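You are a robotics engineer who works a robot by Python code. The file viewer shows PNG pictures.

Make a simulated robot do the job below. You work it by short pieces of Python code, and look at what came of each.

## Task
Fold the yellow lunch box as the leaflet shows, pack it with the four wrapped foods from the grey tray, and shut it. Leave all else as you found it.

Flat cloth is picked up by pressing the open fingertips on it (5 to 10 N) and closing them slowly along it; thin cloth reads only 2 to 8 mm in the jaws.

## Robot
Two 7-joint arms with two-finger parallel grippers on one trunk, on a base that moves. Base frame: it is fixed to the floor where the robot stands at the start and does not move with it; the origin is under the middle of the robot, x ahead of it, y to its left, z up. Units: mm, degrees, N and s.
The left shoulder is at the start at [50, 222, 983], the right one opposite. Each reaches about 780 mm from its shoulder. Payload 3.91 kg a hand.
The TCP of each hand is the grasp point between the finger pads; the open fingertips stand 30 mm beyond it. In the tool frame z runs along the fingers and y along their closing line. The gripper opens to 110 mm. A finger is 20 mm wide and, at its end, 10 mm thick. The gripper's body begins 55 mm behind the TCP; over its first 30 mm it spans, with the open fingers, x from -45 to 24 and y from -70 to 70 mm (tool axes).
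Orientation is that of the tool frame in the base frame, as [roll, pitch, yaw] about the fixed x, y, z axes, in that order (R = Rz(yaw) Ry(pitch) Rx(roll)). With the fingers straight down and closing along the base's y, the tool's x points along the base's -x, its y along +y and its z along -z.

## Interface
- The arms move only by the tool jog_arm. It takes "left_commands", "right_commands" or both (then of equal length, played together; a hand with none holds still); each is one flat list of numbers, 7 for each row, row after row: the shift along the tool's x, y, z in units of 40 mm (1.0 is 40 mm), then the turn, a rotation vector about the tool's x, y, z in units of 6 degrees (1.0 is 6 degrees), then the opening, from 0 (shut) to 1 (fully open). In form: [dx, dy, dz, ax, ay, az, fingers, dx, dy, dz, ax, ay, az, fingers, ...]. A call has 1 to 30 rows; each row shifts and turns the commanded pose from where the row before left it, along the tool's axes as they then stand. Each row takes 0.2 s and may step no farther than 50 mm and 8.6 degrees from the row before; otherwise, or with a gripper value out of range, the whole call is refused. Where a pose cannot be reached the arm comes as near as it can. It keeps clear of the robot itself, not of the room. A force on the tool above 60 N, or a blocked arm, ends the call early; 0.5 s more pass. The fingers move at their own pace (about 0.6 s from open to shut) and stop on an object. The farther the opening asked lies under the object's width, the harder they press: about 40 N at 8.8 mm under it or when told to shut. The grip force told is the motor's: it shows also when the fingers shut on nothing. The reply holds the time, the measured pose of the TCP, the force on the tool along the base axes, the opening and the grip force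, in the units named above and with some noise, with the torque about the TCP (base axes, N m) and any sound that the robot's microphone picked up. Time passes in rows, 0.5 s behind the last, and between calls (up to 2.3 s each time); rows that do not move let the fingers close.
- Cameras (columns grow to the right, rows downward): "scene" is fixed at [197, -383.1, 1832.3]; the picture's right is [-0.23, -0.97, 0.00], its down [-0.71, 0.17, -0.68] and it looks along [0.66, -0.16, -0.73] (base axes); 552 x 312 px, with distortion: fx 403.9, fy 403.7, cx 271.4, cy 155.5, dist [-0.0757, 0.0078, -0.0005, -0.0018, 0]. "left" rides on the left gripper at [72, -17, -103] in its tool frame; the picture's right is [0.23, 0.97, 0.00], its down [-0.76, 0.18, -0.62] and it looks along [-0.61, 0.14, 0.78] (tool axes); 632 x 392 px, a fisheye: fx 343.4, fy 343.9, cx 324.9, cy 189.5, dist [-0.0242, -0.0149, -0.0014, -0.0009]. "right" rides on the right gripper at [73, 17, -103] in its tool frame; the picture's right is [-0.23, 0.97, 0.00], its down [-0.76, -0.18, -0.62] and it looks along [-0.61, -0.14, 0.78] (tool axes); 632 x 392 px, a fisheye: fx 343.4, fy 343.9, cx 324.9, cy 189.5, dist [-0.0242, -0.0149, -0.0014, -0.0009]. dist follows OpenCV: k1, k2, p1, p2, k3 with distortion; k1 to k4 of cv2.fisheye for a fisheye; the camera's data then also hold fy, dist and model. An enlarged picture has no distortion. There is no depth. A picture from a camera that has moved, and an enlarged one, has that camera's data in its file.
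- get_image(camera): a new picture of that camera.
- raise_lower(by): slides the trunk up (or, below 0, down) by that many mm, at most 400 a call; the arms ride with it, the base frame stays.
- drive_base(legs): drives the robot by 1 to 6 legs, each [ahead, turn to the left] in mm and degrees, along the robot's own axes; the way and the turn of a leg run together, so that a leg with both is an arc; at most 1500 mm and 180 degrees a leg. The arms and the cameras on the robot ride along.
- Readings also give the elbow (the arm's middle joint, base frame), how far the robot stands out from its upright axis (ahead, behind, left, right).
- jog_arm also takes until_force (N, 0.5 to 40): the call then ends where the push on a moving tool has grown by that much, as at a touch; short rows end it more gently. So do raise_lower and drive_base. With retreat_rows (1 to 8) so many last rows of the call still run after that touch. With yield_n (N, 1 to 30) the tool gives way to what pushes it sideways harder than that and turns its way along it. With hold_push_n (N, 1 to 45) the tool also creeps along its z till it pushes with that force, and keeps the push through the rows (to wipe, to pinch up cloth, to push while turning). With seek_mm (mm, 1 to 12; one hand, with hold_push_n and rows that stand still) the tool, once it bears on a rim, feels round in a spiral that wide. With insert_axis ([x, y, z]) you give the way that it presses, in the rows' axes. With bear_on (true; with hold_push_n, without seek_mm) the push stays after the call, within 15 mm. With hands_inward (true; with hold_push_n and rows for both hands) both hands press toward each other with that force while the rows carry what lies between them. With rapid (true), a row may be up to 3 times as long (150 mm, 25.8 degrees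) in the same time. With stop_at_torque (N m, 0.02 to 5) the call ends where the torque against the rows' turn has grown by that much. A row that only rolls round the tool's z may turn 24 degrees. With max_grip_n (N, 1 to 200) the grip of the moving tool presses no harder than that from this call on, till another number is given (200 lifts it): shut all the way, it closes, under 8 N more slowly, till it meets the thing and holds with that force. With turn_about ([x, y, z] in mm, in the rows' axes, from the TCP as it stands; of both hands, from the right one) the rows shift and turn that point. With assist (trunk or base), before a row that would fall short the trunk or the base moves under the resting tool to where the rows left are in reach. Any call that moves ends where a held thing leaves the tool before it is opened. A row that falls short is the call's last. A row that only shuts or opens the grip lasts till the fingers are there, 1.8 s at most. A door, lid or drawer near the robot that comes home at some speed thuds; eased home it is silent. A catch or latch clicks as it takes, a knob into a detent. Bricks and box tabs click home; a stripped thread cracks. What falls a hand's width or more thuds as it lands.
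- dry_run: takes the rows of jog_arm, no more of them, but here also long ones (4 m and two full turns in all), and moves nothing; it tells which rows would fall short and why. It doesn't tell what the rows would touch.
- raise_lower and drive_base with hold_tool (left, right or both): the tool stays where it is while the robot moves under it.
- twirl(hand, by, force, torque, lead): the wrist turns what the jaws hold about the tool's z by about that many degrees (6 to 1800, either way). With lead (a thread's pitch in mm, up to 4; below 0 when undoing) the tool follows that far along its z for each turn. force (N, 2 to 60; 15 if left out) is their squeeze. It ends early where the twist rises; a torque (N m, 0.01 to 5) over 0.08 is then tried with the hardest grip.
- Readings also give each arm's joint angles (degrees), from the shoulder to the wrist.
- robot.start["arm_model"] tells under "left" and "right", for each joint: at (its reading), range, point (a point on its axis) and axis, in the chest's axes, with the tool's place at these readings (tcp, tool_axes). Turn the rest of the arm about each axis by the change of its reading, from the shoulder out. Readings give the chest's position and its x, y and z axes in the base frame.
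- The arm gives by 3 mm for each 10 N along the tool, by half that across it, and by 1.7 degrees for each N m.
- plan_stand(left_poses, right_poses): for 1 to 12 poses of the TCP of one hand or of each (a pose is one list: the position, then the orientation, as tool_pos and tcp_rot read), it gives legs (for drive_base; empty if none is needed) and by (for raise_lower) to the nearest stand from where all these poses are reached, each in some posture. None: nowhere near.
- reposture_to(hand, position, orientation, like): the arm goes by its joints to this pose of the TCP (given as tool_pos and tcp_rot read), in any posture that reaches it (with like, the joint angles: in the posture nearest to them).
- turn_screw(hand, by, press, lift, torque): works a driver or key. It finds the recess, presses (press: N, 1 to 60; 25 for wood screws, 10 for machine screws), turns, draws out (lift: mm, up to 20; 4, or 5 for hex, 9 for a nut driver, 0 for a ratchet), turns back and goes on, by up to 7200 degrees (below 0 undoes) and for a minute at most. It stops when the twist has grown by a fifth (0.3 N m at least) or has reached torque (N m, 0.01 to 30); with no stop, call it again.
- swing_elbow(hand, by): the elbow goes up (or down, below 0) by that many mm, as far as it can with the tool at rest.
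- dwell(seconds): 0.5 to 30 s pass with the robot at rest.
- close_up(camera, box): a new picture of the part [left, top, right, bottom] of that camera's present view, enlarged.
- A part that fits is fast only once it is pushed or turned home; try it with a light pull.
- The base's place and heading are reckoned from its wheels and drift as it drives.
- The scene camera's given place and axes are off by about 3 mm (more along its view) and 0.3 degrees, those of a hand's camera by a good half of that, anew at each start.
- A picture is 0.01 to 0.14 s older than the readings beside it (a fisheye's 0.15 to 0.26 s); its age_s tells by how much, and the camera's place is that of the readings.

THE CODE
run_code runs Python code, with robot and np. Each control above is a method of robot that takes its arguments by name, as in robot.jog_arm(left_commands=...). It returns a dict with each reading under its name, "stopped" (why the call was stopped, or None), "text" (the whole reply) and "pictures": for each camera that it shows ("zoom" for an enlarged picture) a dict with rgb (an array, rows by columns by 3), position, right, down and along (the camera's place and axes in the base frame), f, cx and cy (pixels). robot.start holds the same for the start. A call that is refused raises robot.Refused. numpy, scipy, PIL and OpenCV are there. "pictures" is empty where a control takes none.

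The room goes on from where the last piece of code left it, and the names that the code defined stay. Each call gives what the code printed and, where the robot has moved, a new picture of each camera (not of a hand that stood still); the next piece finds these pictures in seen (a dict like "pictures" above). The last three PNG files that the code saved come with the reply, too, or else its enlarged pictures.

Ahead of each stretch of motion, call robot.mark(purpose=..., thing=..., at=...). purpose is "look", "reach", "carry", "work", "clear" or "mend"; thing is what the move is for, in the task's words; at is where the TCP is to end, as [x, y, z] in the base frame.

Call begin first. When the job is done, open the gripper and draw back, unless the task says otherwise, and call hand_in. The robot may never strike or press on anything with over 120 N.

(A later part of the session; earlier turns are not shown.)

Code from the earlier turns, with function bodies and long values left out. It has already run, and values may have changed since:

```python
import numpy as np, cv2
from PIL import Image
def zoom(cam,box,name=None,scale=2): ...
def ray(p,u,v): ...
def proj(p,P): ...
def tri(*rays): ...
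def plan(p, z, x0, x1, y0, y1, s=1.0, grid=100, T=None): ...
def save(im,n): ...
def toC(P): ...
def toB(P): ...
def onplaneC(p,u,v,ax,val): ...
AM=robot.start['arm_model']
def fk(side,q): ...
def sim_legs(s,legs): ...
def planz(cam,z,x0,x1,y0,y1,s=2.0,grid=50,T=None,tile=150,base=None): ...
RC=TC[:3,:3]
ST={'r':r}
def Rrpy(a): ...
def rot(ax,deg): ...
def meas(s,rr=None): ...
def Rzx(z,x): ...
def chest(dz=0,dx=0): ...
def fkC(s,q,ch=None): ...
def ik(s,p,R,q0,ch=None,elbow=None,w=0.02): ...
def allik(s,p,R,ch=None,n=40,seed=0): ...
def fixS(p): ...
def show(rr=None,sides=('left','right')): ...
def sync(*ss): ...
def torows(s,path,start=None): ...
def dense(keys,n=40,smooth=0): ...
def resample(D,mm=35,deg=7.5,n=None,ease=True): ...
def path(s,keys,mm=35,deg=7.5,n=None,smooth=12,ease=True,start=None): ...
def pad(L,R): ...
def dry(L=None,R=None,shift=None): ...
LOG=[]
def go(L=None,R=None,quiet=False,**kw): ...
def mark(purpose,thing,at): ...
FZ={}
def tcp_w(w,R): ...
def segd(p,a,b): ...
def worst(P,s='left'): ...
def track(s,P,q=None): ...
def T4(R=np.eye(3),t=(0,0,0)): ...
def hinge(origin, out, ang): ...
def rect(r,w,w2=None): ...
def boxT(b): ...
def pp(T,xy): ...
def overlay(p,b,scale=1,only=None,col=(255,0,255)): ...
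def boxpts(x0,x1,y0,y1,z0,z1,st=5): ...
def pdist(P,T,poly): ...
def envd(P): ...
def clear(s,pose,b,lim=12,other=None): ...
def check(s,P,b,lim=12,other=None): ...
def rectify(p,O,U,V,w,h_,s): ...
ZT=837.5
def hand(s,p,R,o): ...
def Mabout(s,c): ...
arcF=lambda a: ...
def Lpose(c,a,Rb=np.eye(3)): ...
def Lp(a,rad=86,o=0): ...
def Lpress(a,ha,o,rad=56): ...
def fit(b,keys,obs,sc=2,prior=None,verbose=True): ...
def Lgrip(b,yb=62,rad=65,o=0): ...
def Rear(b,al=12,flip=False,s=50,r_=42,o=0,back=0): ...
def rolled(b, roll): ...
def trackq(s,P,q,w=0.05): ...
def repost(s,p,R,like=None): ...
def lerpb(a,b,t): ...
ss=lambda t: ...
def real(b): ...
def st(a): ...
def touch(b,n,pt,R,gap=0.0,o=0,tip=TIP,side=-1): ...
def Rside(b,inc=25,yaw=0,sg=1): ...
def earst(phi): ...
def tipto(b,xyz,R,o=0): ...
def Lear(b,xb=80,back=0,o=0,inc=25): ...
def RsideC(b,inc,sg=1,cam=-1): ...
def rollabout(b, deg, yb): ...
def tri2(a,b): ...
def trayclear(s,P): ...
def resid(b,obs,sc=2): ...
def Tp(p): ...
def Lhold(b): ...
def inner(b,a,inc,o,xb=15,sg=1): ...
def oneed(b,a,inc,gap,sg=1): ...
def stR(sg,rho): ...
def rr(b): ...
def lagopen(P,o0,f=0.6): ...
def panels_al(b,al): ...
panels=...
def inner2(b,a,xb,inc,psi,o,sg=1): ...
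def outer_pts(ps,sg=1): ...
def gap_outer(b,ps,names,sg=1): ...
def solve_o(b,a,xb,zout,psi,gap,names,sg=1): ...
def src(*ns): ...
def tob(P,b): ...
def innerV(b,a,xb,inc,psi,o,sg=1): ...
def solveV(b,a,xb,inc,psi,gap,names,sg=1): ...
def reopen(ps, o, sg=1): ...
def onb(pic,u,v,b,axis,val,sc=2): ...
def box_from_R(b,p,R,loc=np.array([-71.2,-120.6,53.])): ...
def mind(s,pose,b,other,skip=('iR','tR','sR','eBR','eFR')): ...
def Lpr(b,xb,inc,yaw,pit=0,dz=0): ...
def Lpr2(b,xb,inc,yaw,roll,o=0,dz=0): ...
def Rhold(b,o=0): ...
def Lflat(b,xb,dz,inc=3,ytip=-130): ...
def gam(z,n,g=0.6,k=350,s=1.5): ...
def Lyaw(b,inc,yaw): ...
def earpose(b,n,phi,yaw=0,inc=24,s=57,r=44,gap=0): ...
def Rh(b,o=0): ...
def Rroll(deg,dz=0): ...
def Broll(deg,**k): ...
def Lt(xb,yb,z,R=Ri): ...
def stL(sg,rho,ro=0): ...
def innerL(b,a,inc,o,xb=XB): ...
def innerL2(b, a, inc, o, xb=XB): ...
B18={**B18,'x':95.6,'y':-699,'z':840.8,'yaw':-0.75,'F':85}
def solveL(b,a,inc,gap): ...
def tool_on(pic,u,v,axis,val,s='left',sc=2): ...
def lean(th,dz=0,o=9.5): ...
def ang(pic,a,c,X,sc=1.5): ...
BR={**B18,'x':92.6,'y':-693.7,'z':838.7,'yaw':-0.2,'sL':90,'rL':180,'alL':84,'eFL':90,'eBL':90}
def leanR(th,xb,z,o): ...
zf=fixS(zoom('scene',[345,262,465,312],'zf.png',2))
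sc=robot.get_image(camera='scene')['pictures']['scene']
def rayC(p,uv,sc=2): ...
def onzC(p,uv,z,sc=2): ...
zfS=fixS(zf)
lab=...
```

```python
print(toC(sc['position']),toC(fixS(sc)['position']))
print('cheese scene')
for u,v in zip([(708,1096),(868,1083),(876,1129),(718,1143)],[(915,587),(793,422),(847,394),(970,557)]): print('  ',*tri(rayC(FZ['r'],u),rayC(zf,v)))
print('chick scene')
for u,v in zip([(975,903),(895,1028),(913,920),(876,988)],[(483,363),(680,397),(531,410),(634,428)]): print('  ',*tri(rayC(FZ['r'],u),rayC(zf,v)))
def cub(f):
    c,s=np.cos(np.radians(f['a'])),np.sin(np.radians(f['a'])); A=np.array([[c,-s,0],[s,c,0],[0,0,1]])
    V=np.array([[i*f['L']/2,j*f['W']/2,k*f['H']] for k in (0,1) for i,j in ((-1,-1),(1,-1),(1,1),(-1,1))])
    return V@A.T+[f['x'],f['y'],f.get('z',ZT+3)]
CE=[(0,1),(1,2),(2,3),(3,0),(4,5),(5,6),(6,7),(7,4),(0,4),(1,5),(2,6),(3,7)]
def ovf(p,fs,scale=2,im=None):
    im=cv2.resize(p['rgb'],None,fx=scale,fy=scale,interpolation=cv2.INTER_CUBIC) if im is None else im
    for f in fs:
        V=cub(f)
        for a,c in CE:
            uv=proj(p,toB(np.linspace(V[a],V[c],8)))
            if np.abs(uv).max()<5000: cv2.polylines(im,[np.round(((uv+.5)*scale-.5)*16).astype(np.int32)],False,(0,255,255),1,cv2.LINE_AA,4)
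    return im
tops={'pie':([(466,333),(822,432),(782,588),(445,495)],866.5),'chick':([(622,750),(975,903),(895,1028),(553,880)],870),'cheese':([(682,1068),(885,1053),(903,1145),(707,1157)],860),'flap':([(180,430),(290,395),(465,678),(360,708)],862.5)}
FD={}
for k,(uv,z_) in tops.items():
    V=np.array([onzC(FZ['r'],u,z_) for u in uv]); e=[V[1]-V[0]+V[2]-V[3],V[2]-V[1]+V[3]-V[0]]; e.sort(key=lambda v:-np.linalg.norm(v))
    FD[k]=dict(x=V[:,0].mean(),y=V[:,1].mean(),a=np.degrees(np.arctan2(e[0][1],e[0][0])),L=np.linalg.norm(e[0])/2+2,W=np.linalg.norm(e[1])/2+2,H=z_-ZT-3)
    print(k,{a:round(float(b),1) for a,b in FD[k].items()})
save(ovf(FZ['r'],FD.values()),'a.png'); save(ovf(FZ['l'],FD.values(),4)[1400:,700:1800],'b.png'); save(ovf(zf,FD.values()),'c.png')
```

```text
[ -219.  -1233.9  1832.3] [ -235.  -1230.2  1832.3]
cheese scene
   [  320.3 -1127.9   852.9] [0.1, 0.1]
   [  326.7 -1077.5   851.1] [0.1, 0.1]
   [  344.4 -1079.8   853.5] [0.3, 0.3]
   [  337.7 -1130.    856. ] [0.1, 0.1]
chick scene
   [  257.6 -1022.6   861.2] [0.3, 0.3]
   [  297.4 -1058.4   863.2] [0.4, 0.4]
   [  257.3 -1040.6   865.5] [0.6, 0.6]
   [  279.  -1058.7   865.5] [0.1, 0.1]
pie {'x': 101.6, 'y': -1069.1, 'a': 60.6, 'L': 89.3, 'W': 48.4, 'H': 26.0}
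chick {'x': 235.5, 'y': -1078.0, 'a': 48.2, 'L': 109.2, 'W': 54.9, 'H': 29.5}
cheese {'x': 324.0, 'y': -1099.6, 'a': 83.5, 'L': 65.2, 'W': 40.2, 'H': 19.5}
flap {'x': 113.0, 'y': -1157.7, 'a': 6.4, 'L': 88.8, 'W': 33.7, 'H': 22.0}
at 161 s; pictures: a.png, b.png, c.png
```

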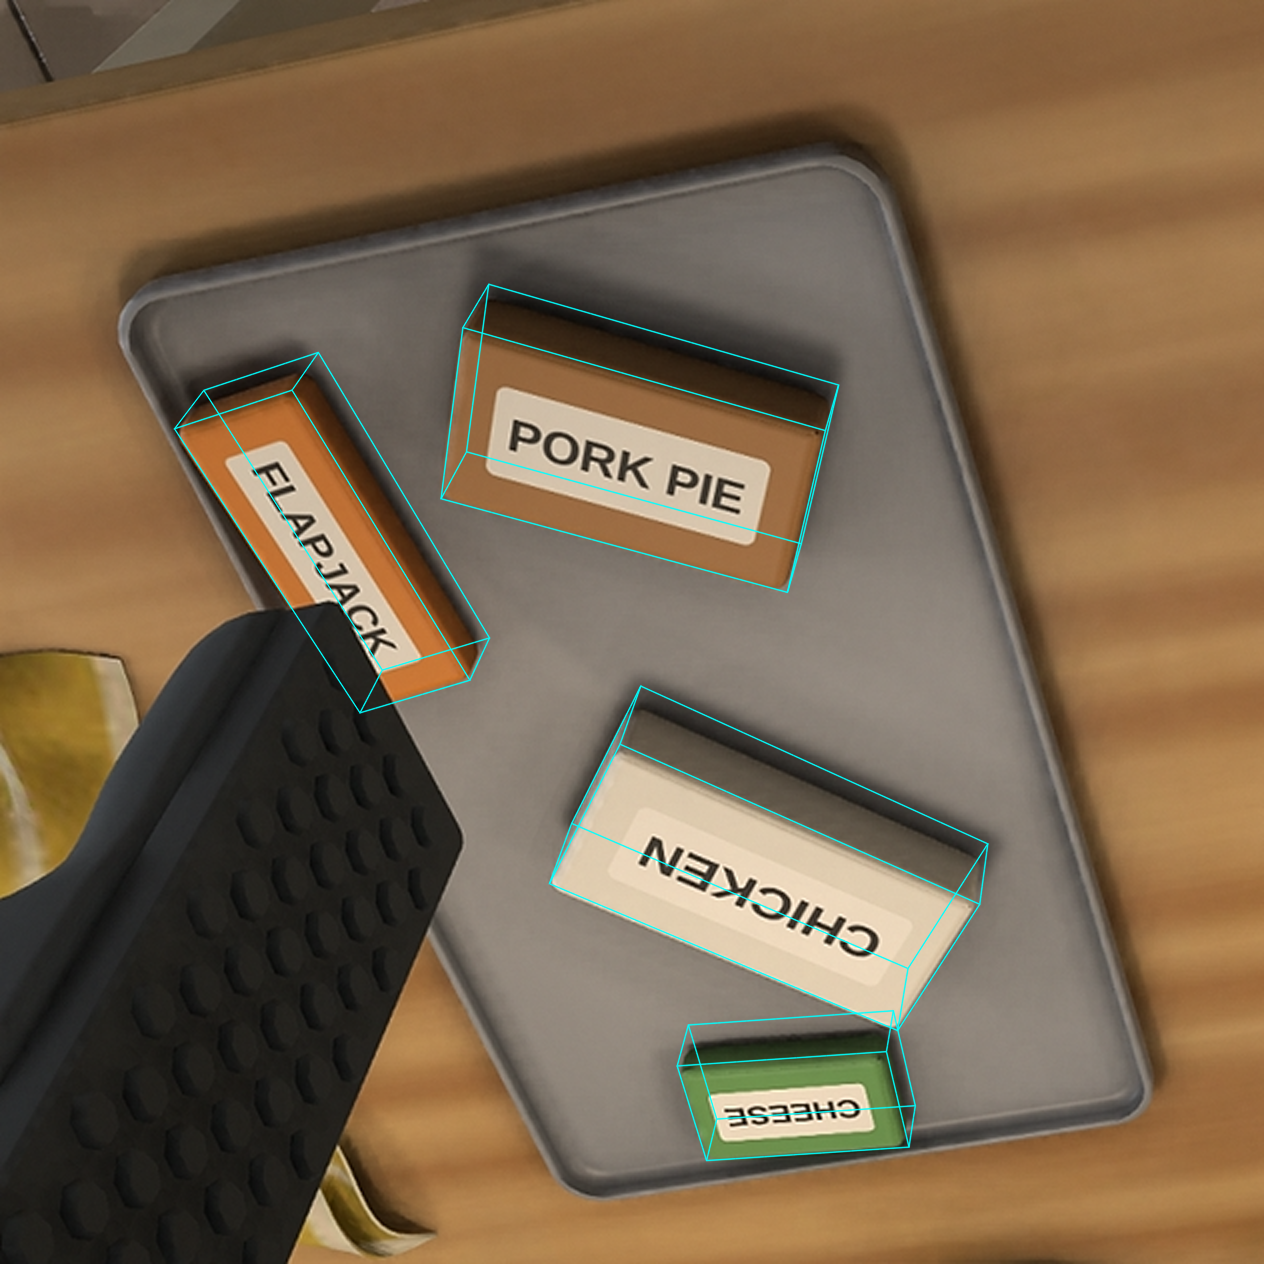

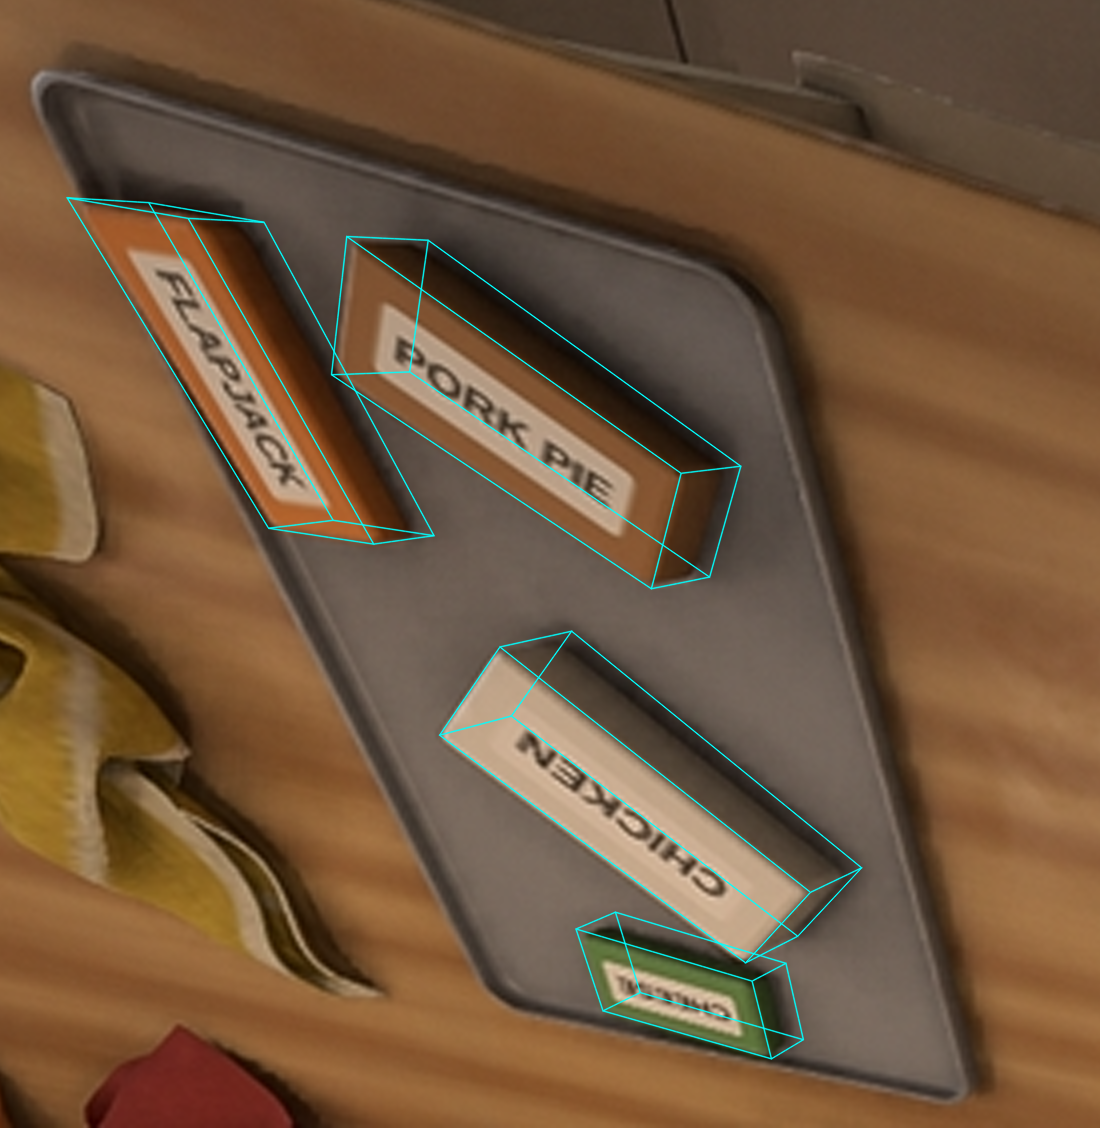

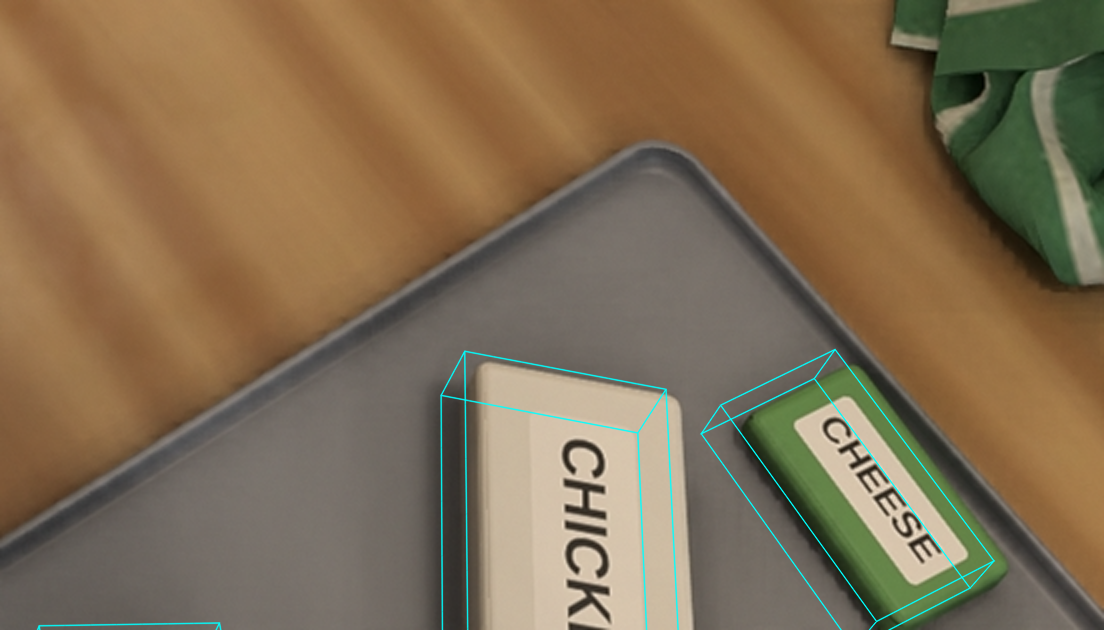

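```python
for k,z_ in (('pie',863),('chick',865),('cheese',854),('flap',857.5)):
    uv=tops[k][0]; V=np.array([onzC(FZ['r'],u,z_) for u in uv]); e=[V[1]-V[0]+V[2]-V[3],V[2]-V[1]+V[3]-V[0]]; e.sort(key=lambda v:-np.linalg.norm(v))
    FD[k]=dict(x=V[:,0].mean(),y=V[:,1].mean(),a=np.degrees(np.arctan2(e[0][1],e[0][0])),L=np.linalg.norm(e[0])/2+2,W=np.linalg.norm(e[1])/2+1,H=z_-841,z=841)
    print(k,{a:round(float(b),1) for a,b in FD[k].items()})
save(ovf(FZ['r'],FD.values()),'a.png')
print(ST['r']['text'])
print(AM['left']['range'],AM['right']['range'])
z=zoom('scene',[120,170,300,312],'b.png',2.2)
```

```text
pie {'x': 103.2, 'y': -1070.4, 'a': 60.6, 'L': 89.8, 'W': 47.7, 'H': 22.0, 'z': 841.0}
chick {'x': 238.9, 'y': -1080.0, 'a': 48.2, 'L': 110.1, 'W': 54.4, 'H': 24.0, 'z': 841.0}
cheese {'x': 329.1, 'y': -1102.2, 'a': 83.5, 'L': 65.9, 'W': 39.6, 'H': 13.0, 'z': 841.0}
flap {'x': 115.3, 'y': -1160.3, 'a': 6.4, 'L': 89.6, 'W': 33.0, 'H': 16.5, 'z': 841.0}
time: 161.1
left_tool_pos: [913.0, -498.4, 881.4]
left_tcp_rot: [179.4, 31.5, 104.9]
left_force: [2.0, -3.2, 7.1]
left_torque: [0.5, 0.17, 0.16]
left_opening: 9.4
left_gripper_force: 12.3
left_joint angles: [109.3, 18.7, -116.6, 109.0, 67.6, -65.2, 95.8]
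left_elbow: [1119.0, -284.8, 1154.8]
right_tool_pos: [682.0, -559.3, 879.2]
right_tcp_rot: [-179.9, 30.9, 105.1]
right_force: [-13.2, 0.3, 43.2]
right_torque: [1.6, 0.56, 0.18]
right_opening: 9.1
right_gripper_force: 26.2
right_joint angles: [86.7, 55.1, -92.2, 122.6, -123.8, 77.3, -106.0]
right_elbow: [374.9, -424.0, 1058.5]
right joints allow a turn about the tool's z of: [320.0, -90.0]
trunk travel left (down, up): [-311.0, 171.0]
robot x, y, heading: [737.9, -60.8, -72.8]
stands out: [495.0, 293.0, 365.0, 514.0]
chest position: [738.2, -58.7, 1069.1]
chest axes: [[0.2959, -0.9552, 0.0034], [0.9552, 0.2959, -0.0002], [-0.0008, 0.0034, 1.0]]
stops so far: 1, the hardest at 67 N
[[-66.0, 170.0], [-23.0, 147.0], [-147.0, 147.0], [2.0, 144.0], [-164.0, 164.0], [-115.0, 115.0], [-172.0, 172.0]] [[-66.0, 170.0], [-23.0, 147.0], [-147.0, 147.0], [2.0, 144.0], [-164.0, 164.0], [-115.0, 115.0], [-172.0, 172.0]]
at 161 s; pictures: a.png, b.png
```

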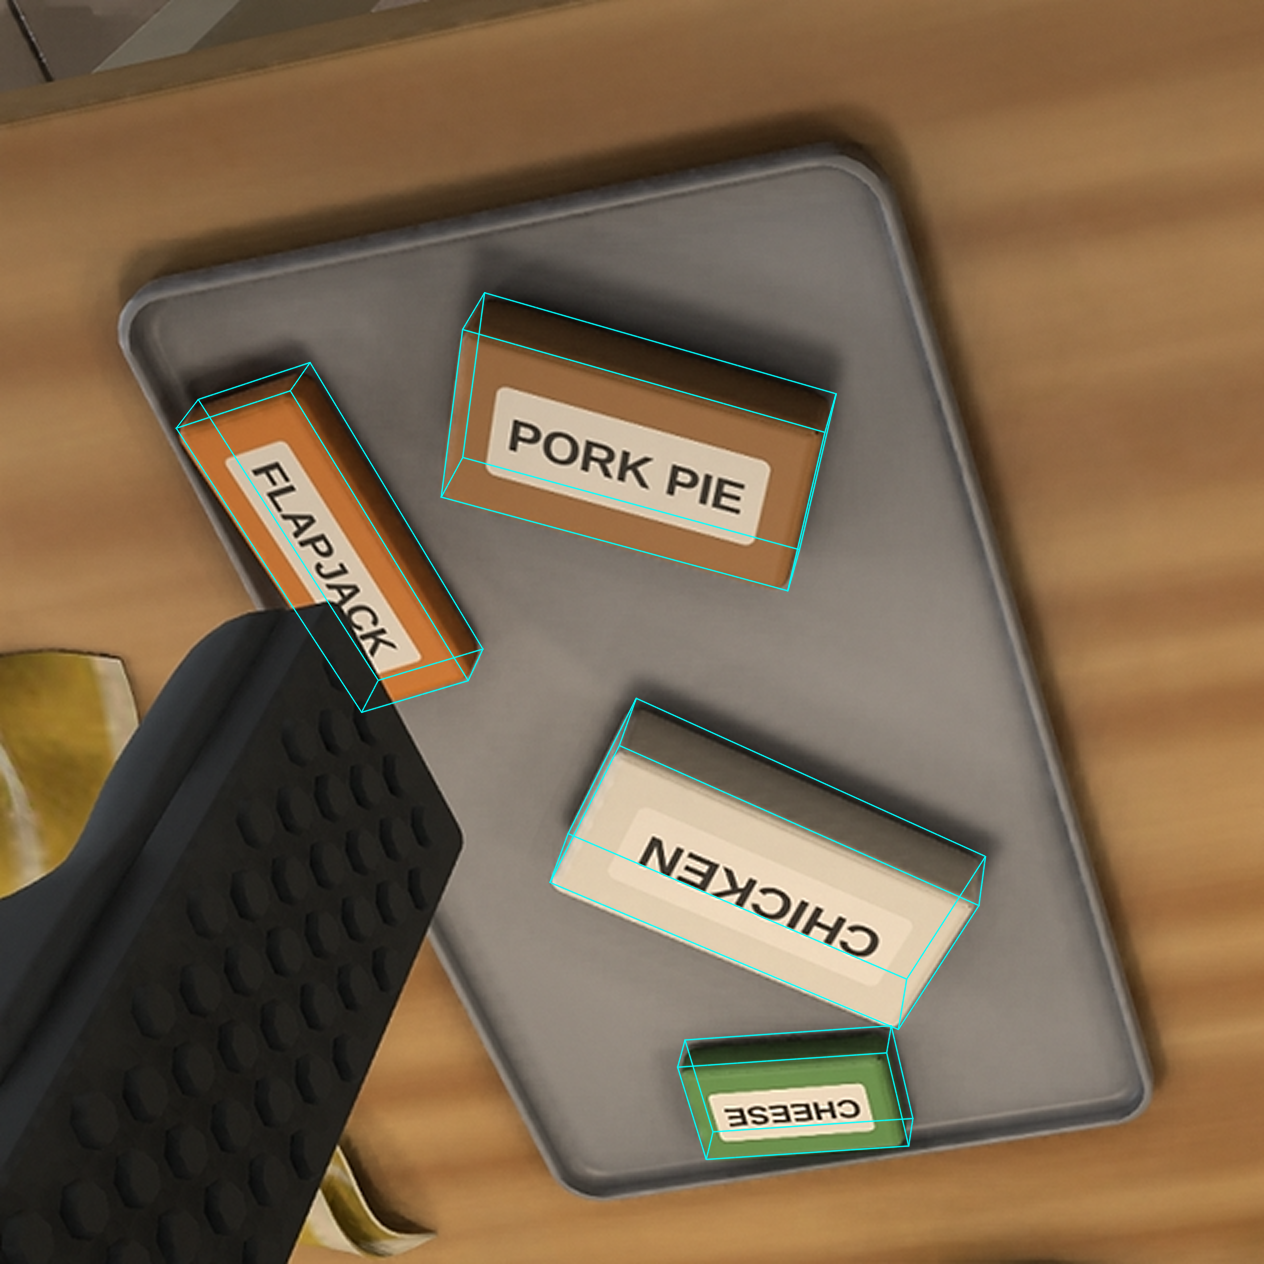

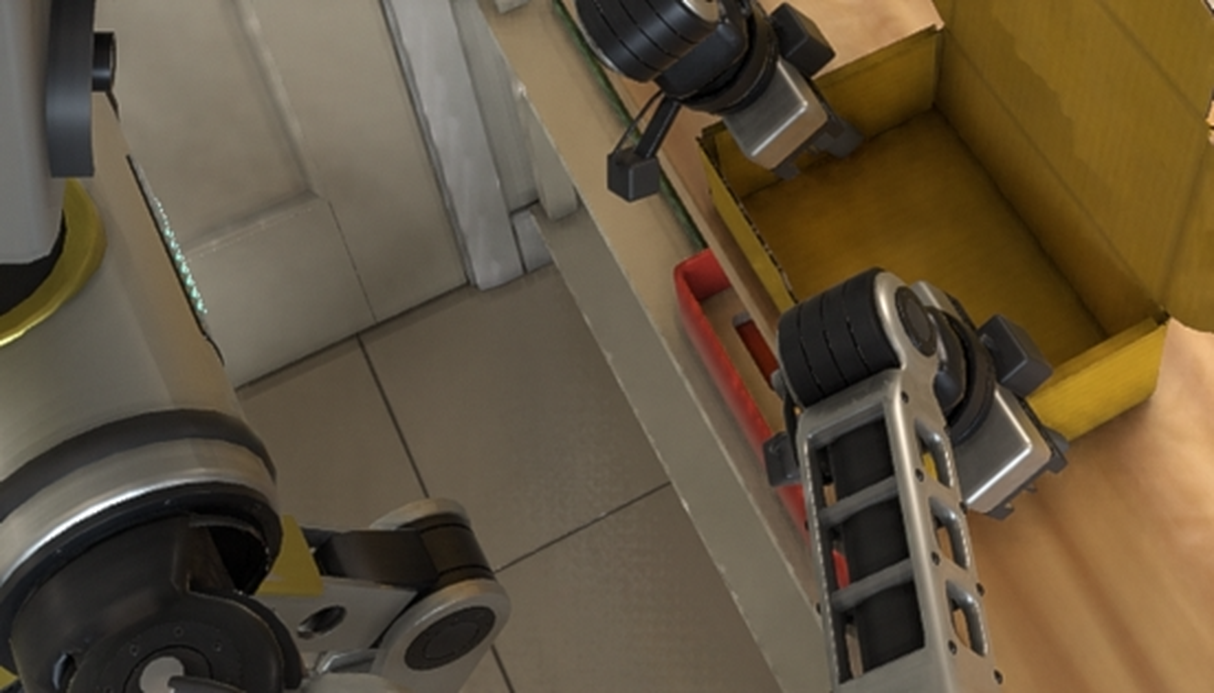

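```python
print(robot.start['text'][:1500])
zS=fixS(z)
for zz in (0,300,400,500,600,700):
    print(zz,'knee',onzC(zS,(510,610),zz,2.2),'cab bottom',onzC(zS,(670,485),zz,2.2),'shelf edge',onzC(zS,(700,430),zz,2.2),'red',onzC(zS,(675,270),zz,2.2))
for t in LOG[:12]:
    print([l for l in t.split('\n') if l.startswith(('stands','robot x','trunk'))])
```

```text
time: 0.0
left_tool_pos: [399.6, 48.9, 1058.2]
left_tcp_rot: [-179.9, -0.1, -179.9]
left_force: [0.4, -0.5, 0.6]
left_torque: [0.01, -0.01, 0.01]
left_opening: 110.0
left_gripper_force: 0.0
left_joint angles: [116.5, 17.0, -74.6, 81.1, 113.9, -115.2, 72.9]
left_elbow: [306.0, 293.2, 1117.4]
right_tool_pos: [306.8, -262.1, 1082.0]
right_tcp_rot: [-180.0, -0.1, 179.9]
right_force: [0.0, -0.1, -0.4]
right_torque: [-0.01, 0.03, 0.01]
right_opening: 110.0
right_gripper_force: 0.1
right_joint angles: [-8.0, 131.4, 45.0, 105.0, -40.0, 104.1, -138.2]
right_elbow: [95.7, -434.4, 1187.7]
trunk travel left (down, up): [-225.0, 257.0]
robot x, y, heading: [-0.6, 2.9, 0.2]
stands out: [445.0, 293.0, 359.0, 511.0]
chest position: [0.3, 0.2, 983.4]
chest axes: [[1.0, 0.0, 0.0], [0.0, 1.0, 0.0], [0.0, 0.0, 1.0]]
0 knee [-169.2 -348.1    0. ] cab bottom [  23.3 -307.7    0. ] shelf edge [  77.3 -267.3    0. ] red [140.  -75.9   0. ]
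300 knee [-179.9 -492.5  300. ] cab bottom [ -19.  -458.7  300. ] shelf edge [  26.2 -424.9  300. ] red [  78.6 -264.9  300. ]
400 knee [-183.5 -540.6  400. ] cab bottom [ -33.1 -509.   400. ] shelf edge [   9.1 -477.5  400. ] red [  58.1 -327.9  400. ]
500 knee [-187.1 -588.8  500. ] cab bottom [ -47.2 -559.4  500. ] shelf edge [  -7.9 -530.   500. ] red [  37.7 -390.9  500. ]
600 knee [-190.7 -636.9  600. ] cab bottom [ -61.3 -609.7  600. ] shelf edge [ -25.  -582.6  600. ] red [  17.2 -453.9  600. ]
700 knee [-194.3 -685.1  700. ] cab bottom [ -75.4 -660.1  700. ] shelf edge [ -42.  -635.1  700. ] red [  -3.2 -516.9  700. ]
['trunk travel left (down, up): [-455.0, 27.0]', 'robot x, y, heading: [737.9, -60.8, -72.8]', 'stands out: [355.0, 293.0, 537.0, 511.0]']
['trunk travel left (down, up): [-455.0, 27.0]', 'robot x, y, heading: [737.9, -60.8, -72.8]', 'stands out: [386.0, 293.0, 530.0, 511.0]']
['trunk travel left (down, up): [-455.0, 27.0]', 'robot x, y, heading: [737.9, -60.8, -72.8]', 'stands out: [599.0, 293.0, 453.0, 512.0]']
['trunk travel left (down, up): [-455.0, 27.0]', 'robot x, y, heading: [737.9, -60.8, -72.8]', 'stands out: [485.0, 293.0, 530.0, 512.0]']
['trunk travel left (down, up): [-455.0, 27.0]', 'robot x, y, heading: [737.9, -60.8, -72.8]', 'stands out: [640.0, 293.0, 372.0, 512.0]']
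['trunk travel left (down, up): [-455.0, 27.0]', 'robot x, y, heading: [737.9, -60.8, -72.8]', 'stands out: [451.0, 293.0, 536.0, 512.0]']
['trunk travel left (down, up): [-455.0, 27.0]', 'robot x, y, heading: [737.9, -60.8, -72.8]', 'stands out: [442.0, 293.0, 540.0, 511.0]']
['trunk travel left (down, up): [-455.0, 27.0]', 'robot x, y, heading: [738.0, -60.8, -72.8]', 'stands out: [534.0, 293.0, 488.0, 512.0]']
['trunk travel left (down, up): [-455.0, 27.0]', 'robot x, y, heading: [737.9, -60.8, -72.8]', 'stands out: [467.0, 293.0, 531.0, 510.0]']
['trunk travel left (down, up): [-310.0, 172.0]', 'robot x, y, heading: [737.9, -60.8, -72.8]', 'stands out: [577.0, 293.0, 574.0, 524.0]']
['trunk travel left (down, up): [-310.0, 172.0]', 'robot x, y, heading: [737.9, -60.8, -72.8]', 'stands out: [657.0, 293.0, 581.0, 327.0]']
['trunk travel left (down, up): [-310.0, 172.0]', 'robot x, y, heading: [737.9, -60.8, -72.8]', 'stands out: [648.0, 293.0, 581.0, 300.0]']
at 161 s; pictures: none, as the robot has not moved
```

```python
def Rdown(a,tilt=0):
    """fingers down, camera on the -a side (a: heading of the food's long axis), hand leaning that way by tilt"""
    u=np.array([np.cos(np.radians(a)),np.sin(np.radians(a)),0]); t=np.radians(tilt)
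    return Rzx(u*np.sin(t)+np.array([0,0,-np.cos(t)]),-u)
def fpinch(b,n,s,r,beta,cam,o=0,back=0):
    T=panels(b)[n][0]; sg=-1 if n=='dL' else 1; S=T[:3,0]; Rr=sg*T[:3,1]; be=np.radians(beta)
    z=-(Rr*np.cos(be)+S*np.sin(be)); x=cam*(Rr*np.sin(be)-S*np.cos(be))
    return (pp(T,(s,sg*r))[0]-(30+back)*z,Rzx(z,x),o)
def tpinch(b,sg,s,y,beta,cam,o=0,back=0):
    T=panels(b)['tuck'][0]; S=T[:3,0]; Y=sg*T[:3,1]; be=np.radians(beta)
    z=-(S*np.cos(be)+Y*np.sin(be)); x=cam*(S*np.sin(be)-Y*np.cos(be))
    return (pp(T,(s,sg*y))[0]-(30+back)*z,Rzx(z,x),o)
def trk(s,keys,ch,q=None,start=None,verbose=True,w=0.05):
    q=np.array(ST['r'][s+'_joint angles']) if q is None else np.array(q); rg=np.array(AM[s]['range'])
    cur=start or (*meas(s),0); out=[]
    for nm,k in keys:
        em=0; mm=999
        for p,R,o in path(s,[k],mm=40,deg=12,start=cur,smooth=0,ease=False):
            q,e,J=ik(s,p,R,q,ch,w=w); 
            # drift toward mid-range in the null space
            q2,e2,J2=ik(s,p,R,q+0.08*(rg.mean(1)-q)*(np.abs(q-rg.mean(1))/(rg[:,1]-rg[:,0])*2)**4,ch,w=w)
            if e2<max(e,0.5): q,e,J=q2,e2,J2
            em=max(em,e); mm=min(mm,np.minimum(q-rg[:,0],rg[:,1]-q).min())
        cur=k; out.append((nm,em,mm,q.copy(),J[3]))
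        if verbose: print(f'{nm:8s} e {em:5.1f} marg {mm:4.0f}',np.round(q).astype(int).tolist(),np.round(J[3]))
    return out
B20={**BR}
def up(ps,h): return (ps[0]+[0,0,h],ps[1],ps[2])
def pickpose(k,tilt,a=None,o=60,gap=3):
    f=FD[k]; R=Rdown(f['a'] if a is None else a,tilt); low=10*abs(np.sin(np.radians(tilt)))
    return (np.array([f['x'],f['y'],f['z']+gap+low])-30*R[:,2],R,o)
def placepose(b,xb,yb,tilt,o=60,gap=3):
    R=Rdown(b['yaw'],tilt); return tipto(b,(xb,yb,1.4+gap+10*abs(np.sin(np.radians(tilt)))),R,o)
for dx,dz in ((0,0),(60,0),(100,0),(100,80)):
    print('--',dx,dz); ch=chest(dz,dx)
    keys=[('lift',(meas('right')[0]+[-30,0,90],meas('right')[1],30))]
    for k,t,a,xb,yb in (('chick',15,None,10,60),('cheese',20,-6.5,52,-8),('pie',5,None,-16,-8),('flap',5,None,10,-68)):
        p=pickpose(k,t,a); q=placepose(B20,xb,yb,t)
        keys+=[(k+'^',up(p,90)),(k,p),(k+'^',up(p,100)),('box^',up(q,100)),('box',q),('box^',up(q,90))]
    o=trk('right',keys,ch,verbose=False)
    print(' '.join(f'{n}:{e:.0f}/{m:.0f}' for n,e,m,q,E in o))
```

```text
-- 0 0
lift:0/16 chick^:142/0 chick:137/0 chick^:144/0 box^:120/0 box:0/28 box^:0/27 cheese^:52/0 cheese:50/0 cheese^:53/0 box^:32/0 box:0/34 box^:0/32 pie^:145/0 pie:140/0 pie^:147/0 box^:118/0 box:0/20 box^:0/20 flap^:52/0 flap:50/0 flap^:52/0 box^:32/0 box:0/25 box^:0/23
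-- 60 0
lift:0/3 chick^:131/0 chick:126/0 chick^:133/0 box^:107/0 box:0/26 box^:0/26 cheese^:22/0 cheese:20/0 cheese^:23/0 box^:3/0 box:0/32 box^:0/30 pie^:139/0 pie:134/0 pie^:141/0 box^:108/0 box:0/14 box^:0/16 flap^:42/0 flap:40/0 flap^:43/0 box^:20/0 box:0/26 box^:0/24
-- 100 0
lift:17/0 chick^:125/0 chick:121/0 chick^:127/0 box^:100/0 box:0/21 box^:0/23 cheese^:6/0 cheese:4/0 cheese^:7/0 box^:0/6 box:0/25 box^:0/25 pie^:136/0 pie:132/0 pie^:138/0 box^:101/0 box:0/11 box^:0/14 flap^:38/0 flap:37/0 flap^:39/0 box^:16/0 box:0/23 box^:0/23
-- 100 80
lift:25/0 chick^:113/0 chick:108/0 chick^:115/0 box^:89/0 box:0/29 box^:0/29 cheese^:3/0 cheese:5/0 cheese^:4/0 box^:0/8 box:0/25 box^:0/25 pie^:125/0 pie:119/0 pie^:126/0 box^:94/0 box:0/23 box^:0/22 flap^:35/0 flap:34/0 flap^:35/0 box^:14/0 box:0/23 box^:0/23
at 161 s; pictures: none, as the robot has not moved
```

```python
def fam(s,ps,ch,n=60):
    rg=np.array(AM[s]['range']); S=allik(s,ps[0],ps[1],ch,n=n)
    for sgn in (1,-1):
        T=[(np.minimum(q-rg[:,0],rg[:,1]-q).min(),q,E) for q,E in S if np.sign(q[5])==sgn]
        if T:
            T.sort(key=lambda t:-t[0]); m,q,E=T[0]; print('   j6',sgn,len(T),'marg',round(m),np.round(q).astype(int).tolist(),np.round(E))
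ch=chest(0,100)
for nm,ps in (('chick',pickpose('chick',15)),('chick flip',pickpose('chick',0,228)),('pie',pickpose('pie',5)),('pie flip',pickpose('pie',0,240.6)),('pie len',pickpose('pie',10,-29.4)),('flap',pickpose('flap',5)),('cheese',pickpose('cheese',20,-6.5)),('box',placepose(B20,10,60,15)),('box90',tipto(B20,(10,60,5),Rdown(-90,0),50))):
    print(nm); fam('right',ps,ch,40)
```

```text
chick
   j6 1 12 marg 25 [109, 7, 122, 67, 72, 74, 67] [  52. -894. 1154.]
   j6 -1 10 marg 35 [85, 67, -85, 66, 99, -80, -48] [  -87. -1108.  1060.]
chick flip
   j6 1 14 marg 26 [90, 58, -91, 62, -90, 89, -43] [  -50. -1084.  1069.]
   j6 -1 11 marg 27 [92, 58, -96, 62, 93, -88, 137] [  -49. -1084.  1075.]
pie
   j6 1 14 marg 35 [-26, 96, 20, 101, -82, 80, 134] [ -188. -1140.  1095.]
   j6 -1 8 marg 35 [-26, 96, 20, 101, 98, -80, -46] [ -188. -1140.  1095.]
pie flip
   j6 1 14 marg 34 [-32, 100, 23, 102, -83, 80, -43] [ -174. -1136.  1112.]
   j6 -1 11 marg 35 [-31, 101, 22, 102, 97, -79, 137] [ -173. -1136.  1114.]
pie len
   j6 1 9 marg 33 [32, 91, -34, 111, -98, 82, -127] [ -204. -1143.  1073.]
   j6 -1 12 marg 33 [18, 91, -20, 111, 82, -81, 53] [ -204. -1143.  1075.]
flap
   j6 1 13 marg 30 [108, 7, 110, 86, 75, 71, 87] [  53. -892. 1154.]
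   j6 -1 10 marg 43 [-16, 102, 2, 86, 104, -72, -8] [ -184. -1136.  1125.]
cheese
   j6 1 14 marg 29 [101, 6, 118, 52, 78, 62, 130] [  62. -888. 1118.]
   j6 -1 10 marg 48 [90, 54, -94, 52, 91, -67, 6] [  -33. -1070.  1069.]
box
   j6 1 4 marg 29 [116, 13, -118, 115, -90, 63, -79] [  39. -889. 1193.]
   j6 -1 11 marg 29 [100, 19, -102, 115, 80, -80, 99] [  56. -916. 1118.]
box90
   j6 1 6 marg 39 [103, 18, -106, 103, -80, 76, -6] [  55. -911. 1130.]
   j6 -1 8 marg 5 [121, 9, -126, 103, 118, -57, 167] [  31. -871. 1212.]
at 161 s; pictures: none, as the robot has not moved
```

```python
def fam2(s,ps,ch,n=30):
    """natural postures (elbow outward), both wrist branches"""
    rg=np.array(AM[s]['range']); sg=1 if s=='left' else -1; res=[]
    q0=np.array([90,40,-90,90,sg*90,-sg*70,0.])
    for q7 in (-120,0,120):
        for fl in (1,-1):
            for q123 in ([90,40,-90],[30,60,-30],[110,15,-115]):
                qq=q0.copy(); qq[:3]=q123; qq[4]*=fl; qq[5]*=fl; qq[6]=q7
                q,e,J=ik(s,ps[0],ps[1],qq,ch,w=0.01)
                if e<1.5: res.append((int(np.sign(q[5])*-sg),np.minimum(q-rg[:,0],rg[:,1]-q).min(),q,J[3]))
    o=''
    for br in (1,-1):
        T=sorted([r for r in res if r[0]==br],key=lambda r:-r[1])
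        o+=(f"  {'now' if br==1 else 'oth'} m{T[0][1]:3.0f} {np.round(T[0][2]).astype(int).tolist()}" if T else f"  {'now' if br==1 else 'oth'} none").ljust(50)
    return o
for dx,dz in ((80,0),(80,120)):
    ch=chest(dz,dx); print('--',dx,dz)
    for s,sg,n in (('right',-1,'dR'),('left',1,'dL')):
        for cam in (1,-1):
            for nm,ps in (('t0',tpinch(B20,sg,42,84,60,cam)),('t105',tpinch({**B20,'tuck':105},sg,42,84,60,cam)),('d0',fpinch(B20,n,40,101,40,cam)),('d90',fpinch({**B20,n:90},n,40,101,40,cam)),('d90,45',fpinch({**B20,n:90,'lid':50},n,40,101,40,cam))):
                print(s[0],cam,nm.ljust(7),fam2(s,ps,ch))
```

```text
-- 80 0
r 1 t0        now m 36 [114, 52, -99, 74, -23, 79, -62]         oth m 26 [94, 50, -66, 74, 138, -86, 129]       
r 1 t105      now m 21 [97, 84, -104, 123, 26, 23, 142]         oth m 21 [13, 58, -2, 123, 123, -33, 33]        
r 1 d0        now m 31 [116, 55, -109, 77, -38, 84, -67]        oth m 27 [107, 56, -94, 77, 135, -88, 118]      
r 1 d90       now m 18 [129, 54, -106, 126, -96, 79, 74]        oth m 18 [131, 54, -108, 126, 84, -78, -106]    
r 1 d90,45    now none                                          oth none                                        
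r -1 t0        now m 34 [107, 52, -89, 74, -29, 81, 122]         oth m 26 [88, 48, -56, 74, 132, -89, -48]       
r -1 t105      now m 21 [111, 83, -119, 123, 31, 24, -42]        oth m 21 [14, 39, 8, 123, 104, -51, -135]       
r -1 d0        now m 28 [109, 56, -99, 77, -43, 87, 116]         oth m 26 [103, 56, -89, 77, 133, -89, -61]      
r -1 d90       now m 18 [131, 54, -108, 126, -96, 78, -106]      oth m 18 [129, 54, -106, 126, 84, -79, 74]      
r -1 d90,45    now none                                          oth none                                        
l 1 t0        now m 33 [93, 30, -66, 75, 130, -74, 139]         oth m 50 [109, 33, -93, 74, -27, 65, -53]       
l 1 t105      now m 19 [97, 55, -105, 125, -66, -16, -125]      oth m 19 [47, 46, -46, 125, -113, 18, -95]      
l 1 d0        now m 33 [95, 37, -76, 79, 123, -82, 136]         oth m 42 [113, 37, -105, 79, -37, 71, -55]      
l 1 d90       now m 31 [128, 22, -105, 113, 87, -75, -91]       oth m 31 [127, 22, -103, 113, -93, 77, 89]      
l 1 d90,45    now m  4 [-20, -12, -49, 140, -61, -51, -158]     oth m  4 [29, 15, -75, 140, 130, 99, 55]        
l -1 t0        now m 38 [89, 28, -58, 75, 124, -77, -38]         oth m 43 [107, 33, -90, 75, -30, 66, 129]       
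l -1 t105      now m 19 [81, 56, -87, 125, -46, -9, 31]          oth m 19 [59, 52, -61, 125, -131, 9, 108]       
l -1 d0        now m 36 [99, 37, -84, 79, 128, -79, -47]         oth m 41 [108, 37, -97, 79, -43, 74, 129]       
l -1 d90       now m 31 [127, 22, -103, 113, 87, -77, 89]        oth m 31 [128, 22, -105, 113, -93, 75, -91]     
l -1 d90,45    now m  4 [-12, -6, -52, 140, -61, -60, 28]        oth m  4 [-4, 0, -56, 140, 120, 69, -146]       
-- 80 120
r 1 t0        now m 44 [102, 56, -103, 81, -24, 69, -74]        oth m 29 [63, 48, -41, 81, 121, -86, 126]       
r 1 t105      now m 29 [76, 78, -105, 115, 42, 34, 110]         oth m 29 [-1, 43, -1, 115, 125, -41, 10]        
r 1 d0        now m 39 [91, 59, -94, 81, -49, 76, -70]          oth m 35 [82, 59, -80, 81, 124, -80, 113]       
r 1 d90       now m 11 [125, 51, -128, 133, -118, 64, 90]       oth m 11 [115, 54, -117, 133, 61, -70, -93]     
r 1 d90,45    now m  6 [-40, 4, -11, 138, 134, 18, 41]          oth m  6 [61, 51, -128, 138, -50, -104, -69]    
r -1 t0        now m 44 [95, 57, -93, 81, -30, 71, 110]          oth m 33 [72, 53, -57, 81, 131, -80, -59]       
r -1 t105      now m 29 [67, 78, -95, 115, 39, 33, -67]          oth m 26 [75, 78, -105, 115, -138, -34, 110]    
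r -1 d0        now m 41 [97, 58, -103, 81, -45, 74, 108]         oth m 36 [87, 59, -88, 81, 128, -78, -69]       
r -1 d90       now m 11 [115, 54, -117, 133, -119, 70, -94]      oth m 11 [125, 51, -128, 133, 62, -64, 90]      
r -1 d90,45    now m  6 [-36, 16, -17, 138, 121, 29, -119]       oth m  6 [50, 55, -115, 138, -54, -98, 106]     
l 1 t0        now m 37 [80, 35, -69, 82, 127, -65, 130]         oth m 55 [87, 36, -80, 82, -44, 60, -54]        
l 1 t105      now m 27 [59, 53, -85, 117, -102, -14, -112]      oth m 27 [70, 53, -98, 117, 85, 21, 65]         
l 1 d0        now m 43 [82, 39, -80, 83, 117, -71, 129]         oth m 48 [88, 40, -89, 83, -57, 67, -53]        
l 1 d90       now m 26 [112, 20, -111, 118, 66, -74, -78]       oth m 26 [103, 23, -102, 118, -118, 82, 98]     
l 1 d90,45    now m 19 [-24, 1, -43, 125, -78, -40, -122]       oth m 19 [17, 24, -80, 125, 118, 85, 76]        
l -1 t0        now m 45 [74, 32, -59, 82, 118, -70, -46]         oth m 53 [96, 36, -94, 82, -32, 55, 119]        
l -1 t105      now m 27 [70, 53, -98, 117, -95, -21, 65]         oth m 27 [14, 27, -26, 117, -92, 31, 33]        
l -1 d0        now m 42 [80, 39, -77, 83, 115, -73, -50]         oth m 48 [93, 39, -97, 83, -51, 64, 124]        
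l -1 d90       now m 26 [103, 23, -102, 118, 62, -82, 98]        oth m 26 [96, 24, -95, 118, -121, 87, -85]      
l -1 d90,45    now m 19 [-2, 17, -62, 125, -70, -67, 68]         oth m 19 [-14, 10, -52, 125, 106, 54, -117]
at 161 s; pictures: none, as the robot has not moved
```

```python
im=cv2.resize(FZ['r']['rgb'],None,fx=6,fy=6,interpolation=cv2.INTER_CUBIC)
save(np.uint8(np.clip((im[750:2250,250:1550]/255.)**0.7*300,0,255)),'a.png')
# rim top from scene + right view
for u,v in (((1140,1105),(652,148)),): print('back-left corner',*tri(rayC(FZ['r'],u),rayC(zf,v)))
for u,v in (((127,312),(371,741)),((850,155),(722,845)),((1140,1105),(830,1243)),((580,1187),(600,1196))): print(*tri(rayC(FZ['r'],u),rayC(FZ['l'],v)))
for zz in (848,852):
    print(zz,[np.round(onzC(FZ['r'],u,zz)[:2],1).tolist() for u in ((122,345),(190,480),(255,608),(432,945),(548,1165),(300,238),(700,168))])
```

```text
back-left corner [ 352.7 -995.7  851.3] [0.2, 0.2]
[   43.9 -1183.1   850. ] [0.2, 0.2]
[  45.6 -997.1  843.1] [0.8, 0.8]
[ 347.9 -994.4  854.5] [1.7, 1.7]
[  346.4 -1180.1   855.6] [0.8, 0.8]
848 [[52.5, -1189.7], [90.7, -1190.5], [129.9, -1191.1], [249.1, -1191.3], [342.5, -1191.4], [35.7, -1133.6], [39.0, -1031.9]]
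852 [[51.2, -1187.4], [89.1, -1188.2], [127.9, -1188.8], [246.3, -1189.0], [339.1, -1189.1], [34.5, -1131.7], [37.7, -1030.8]]
at 161 s; pictures: a.png
```

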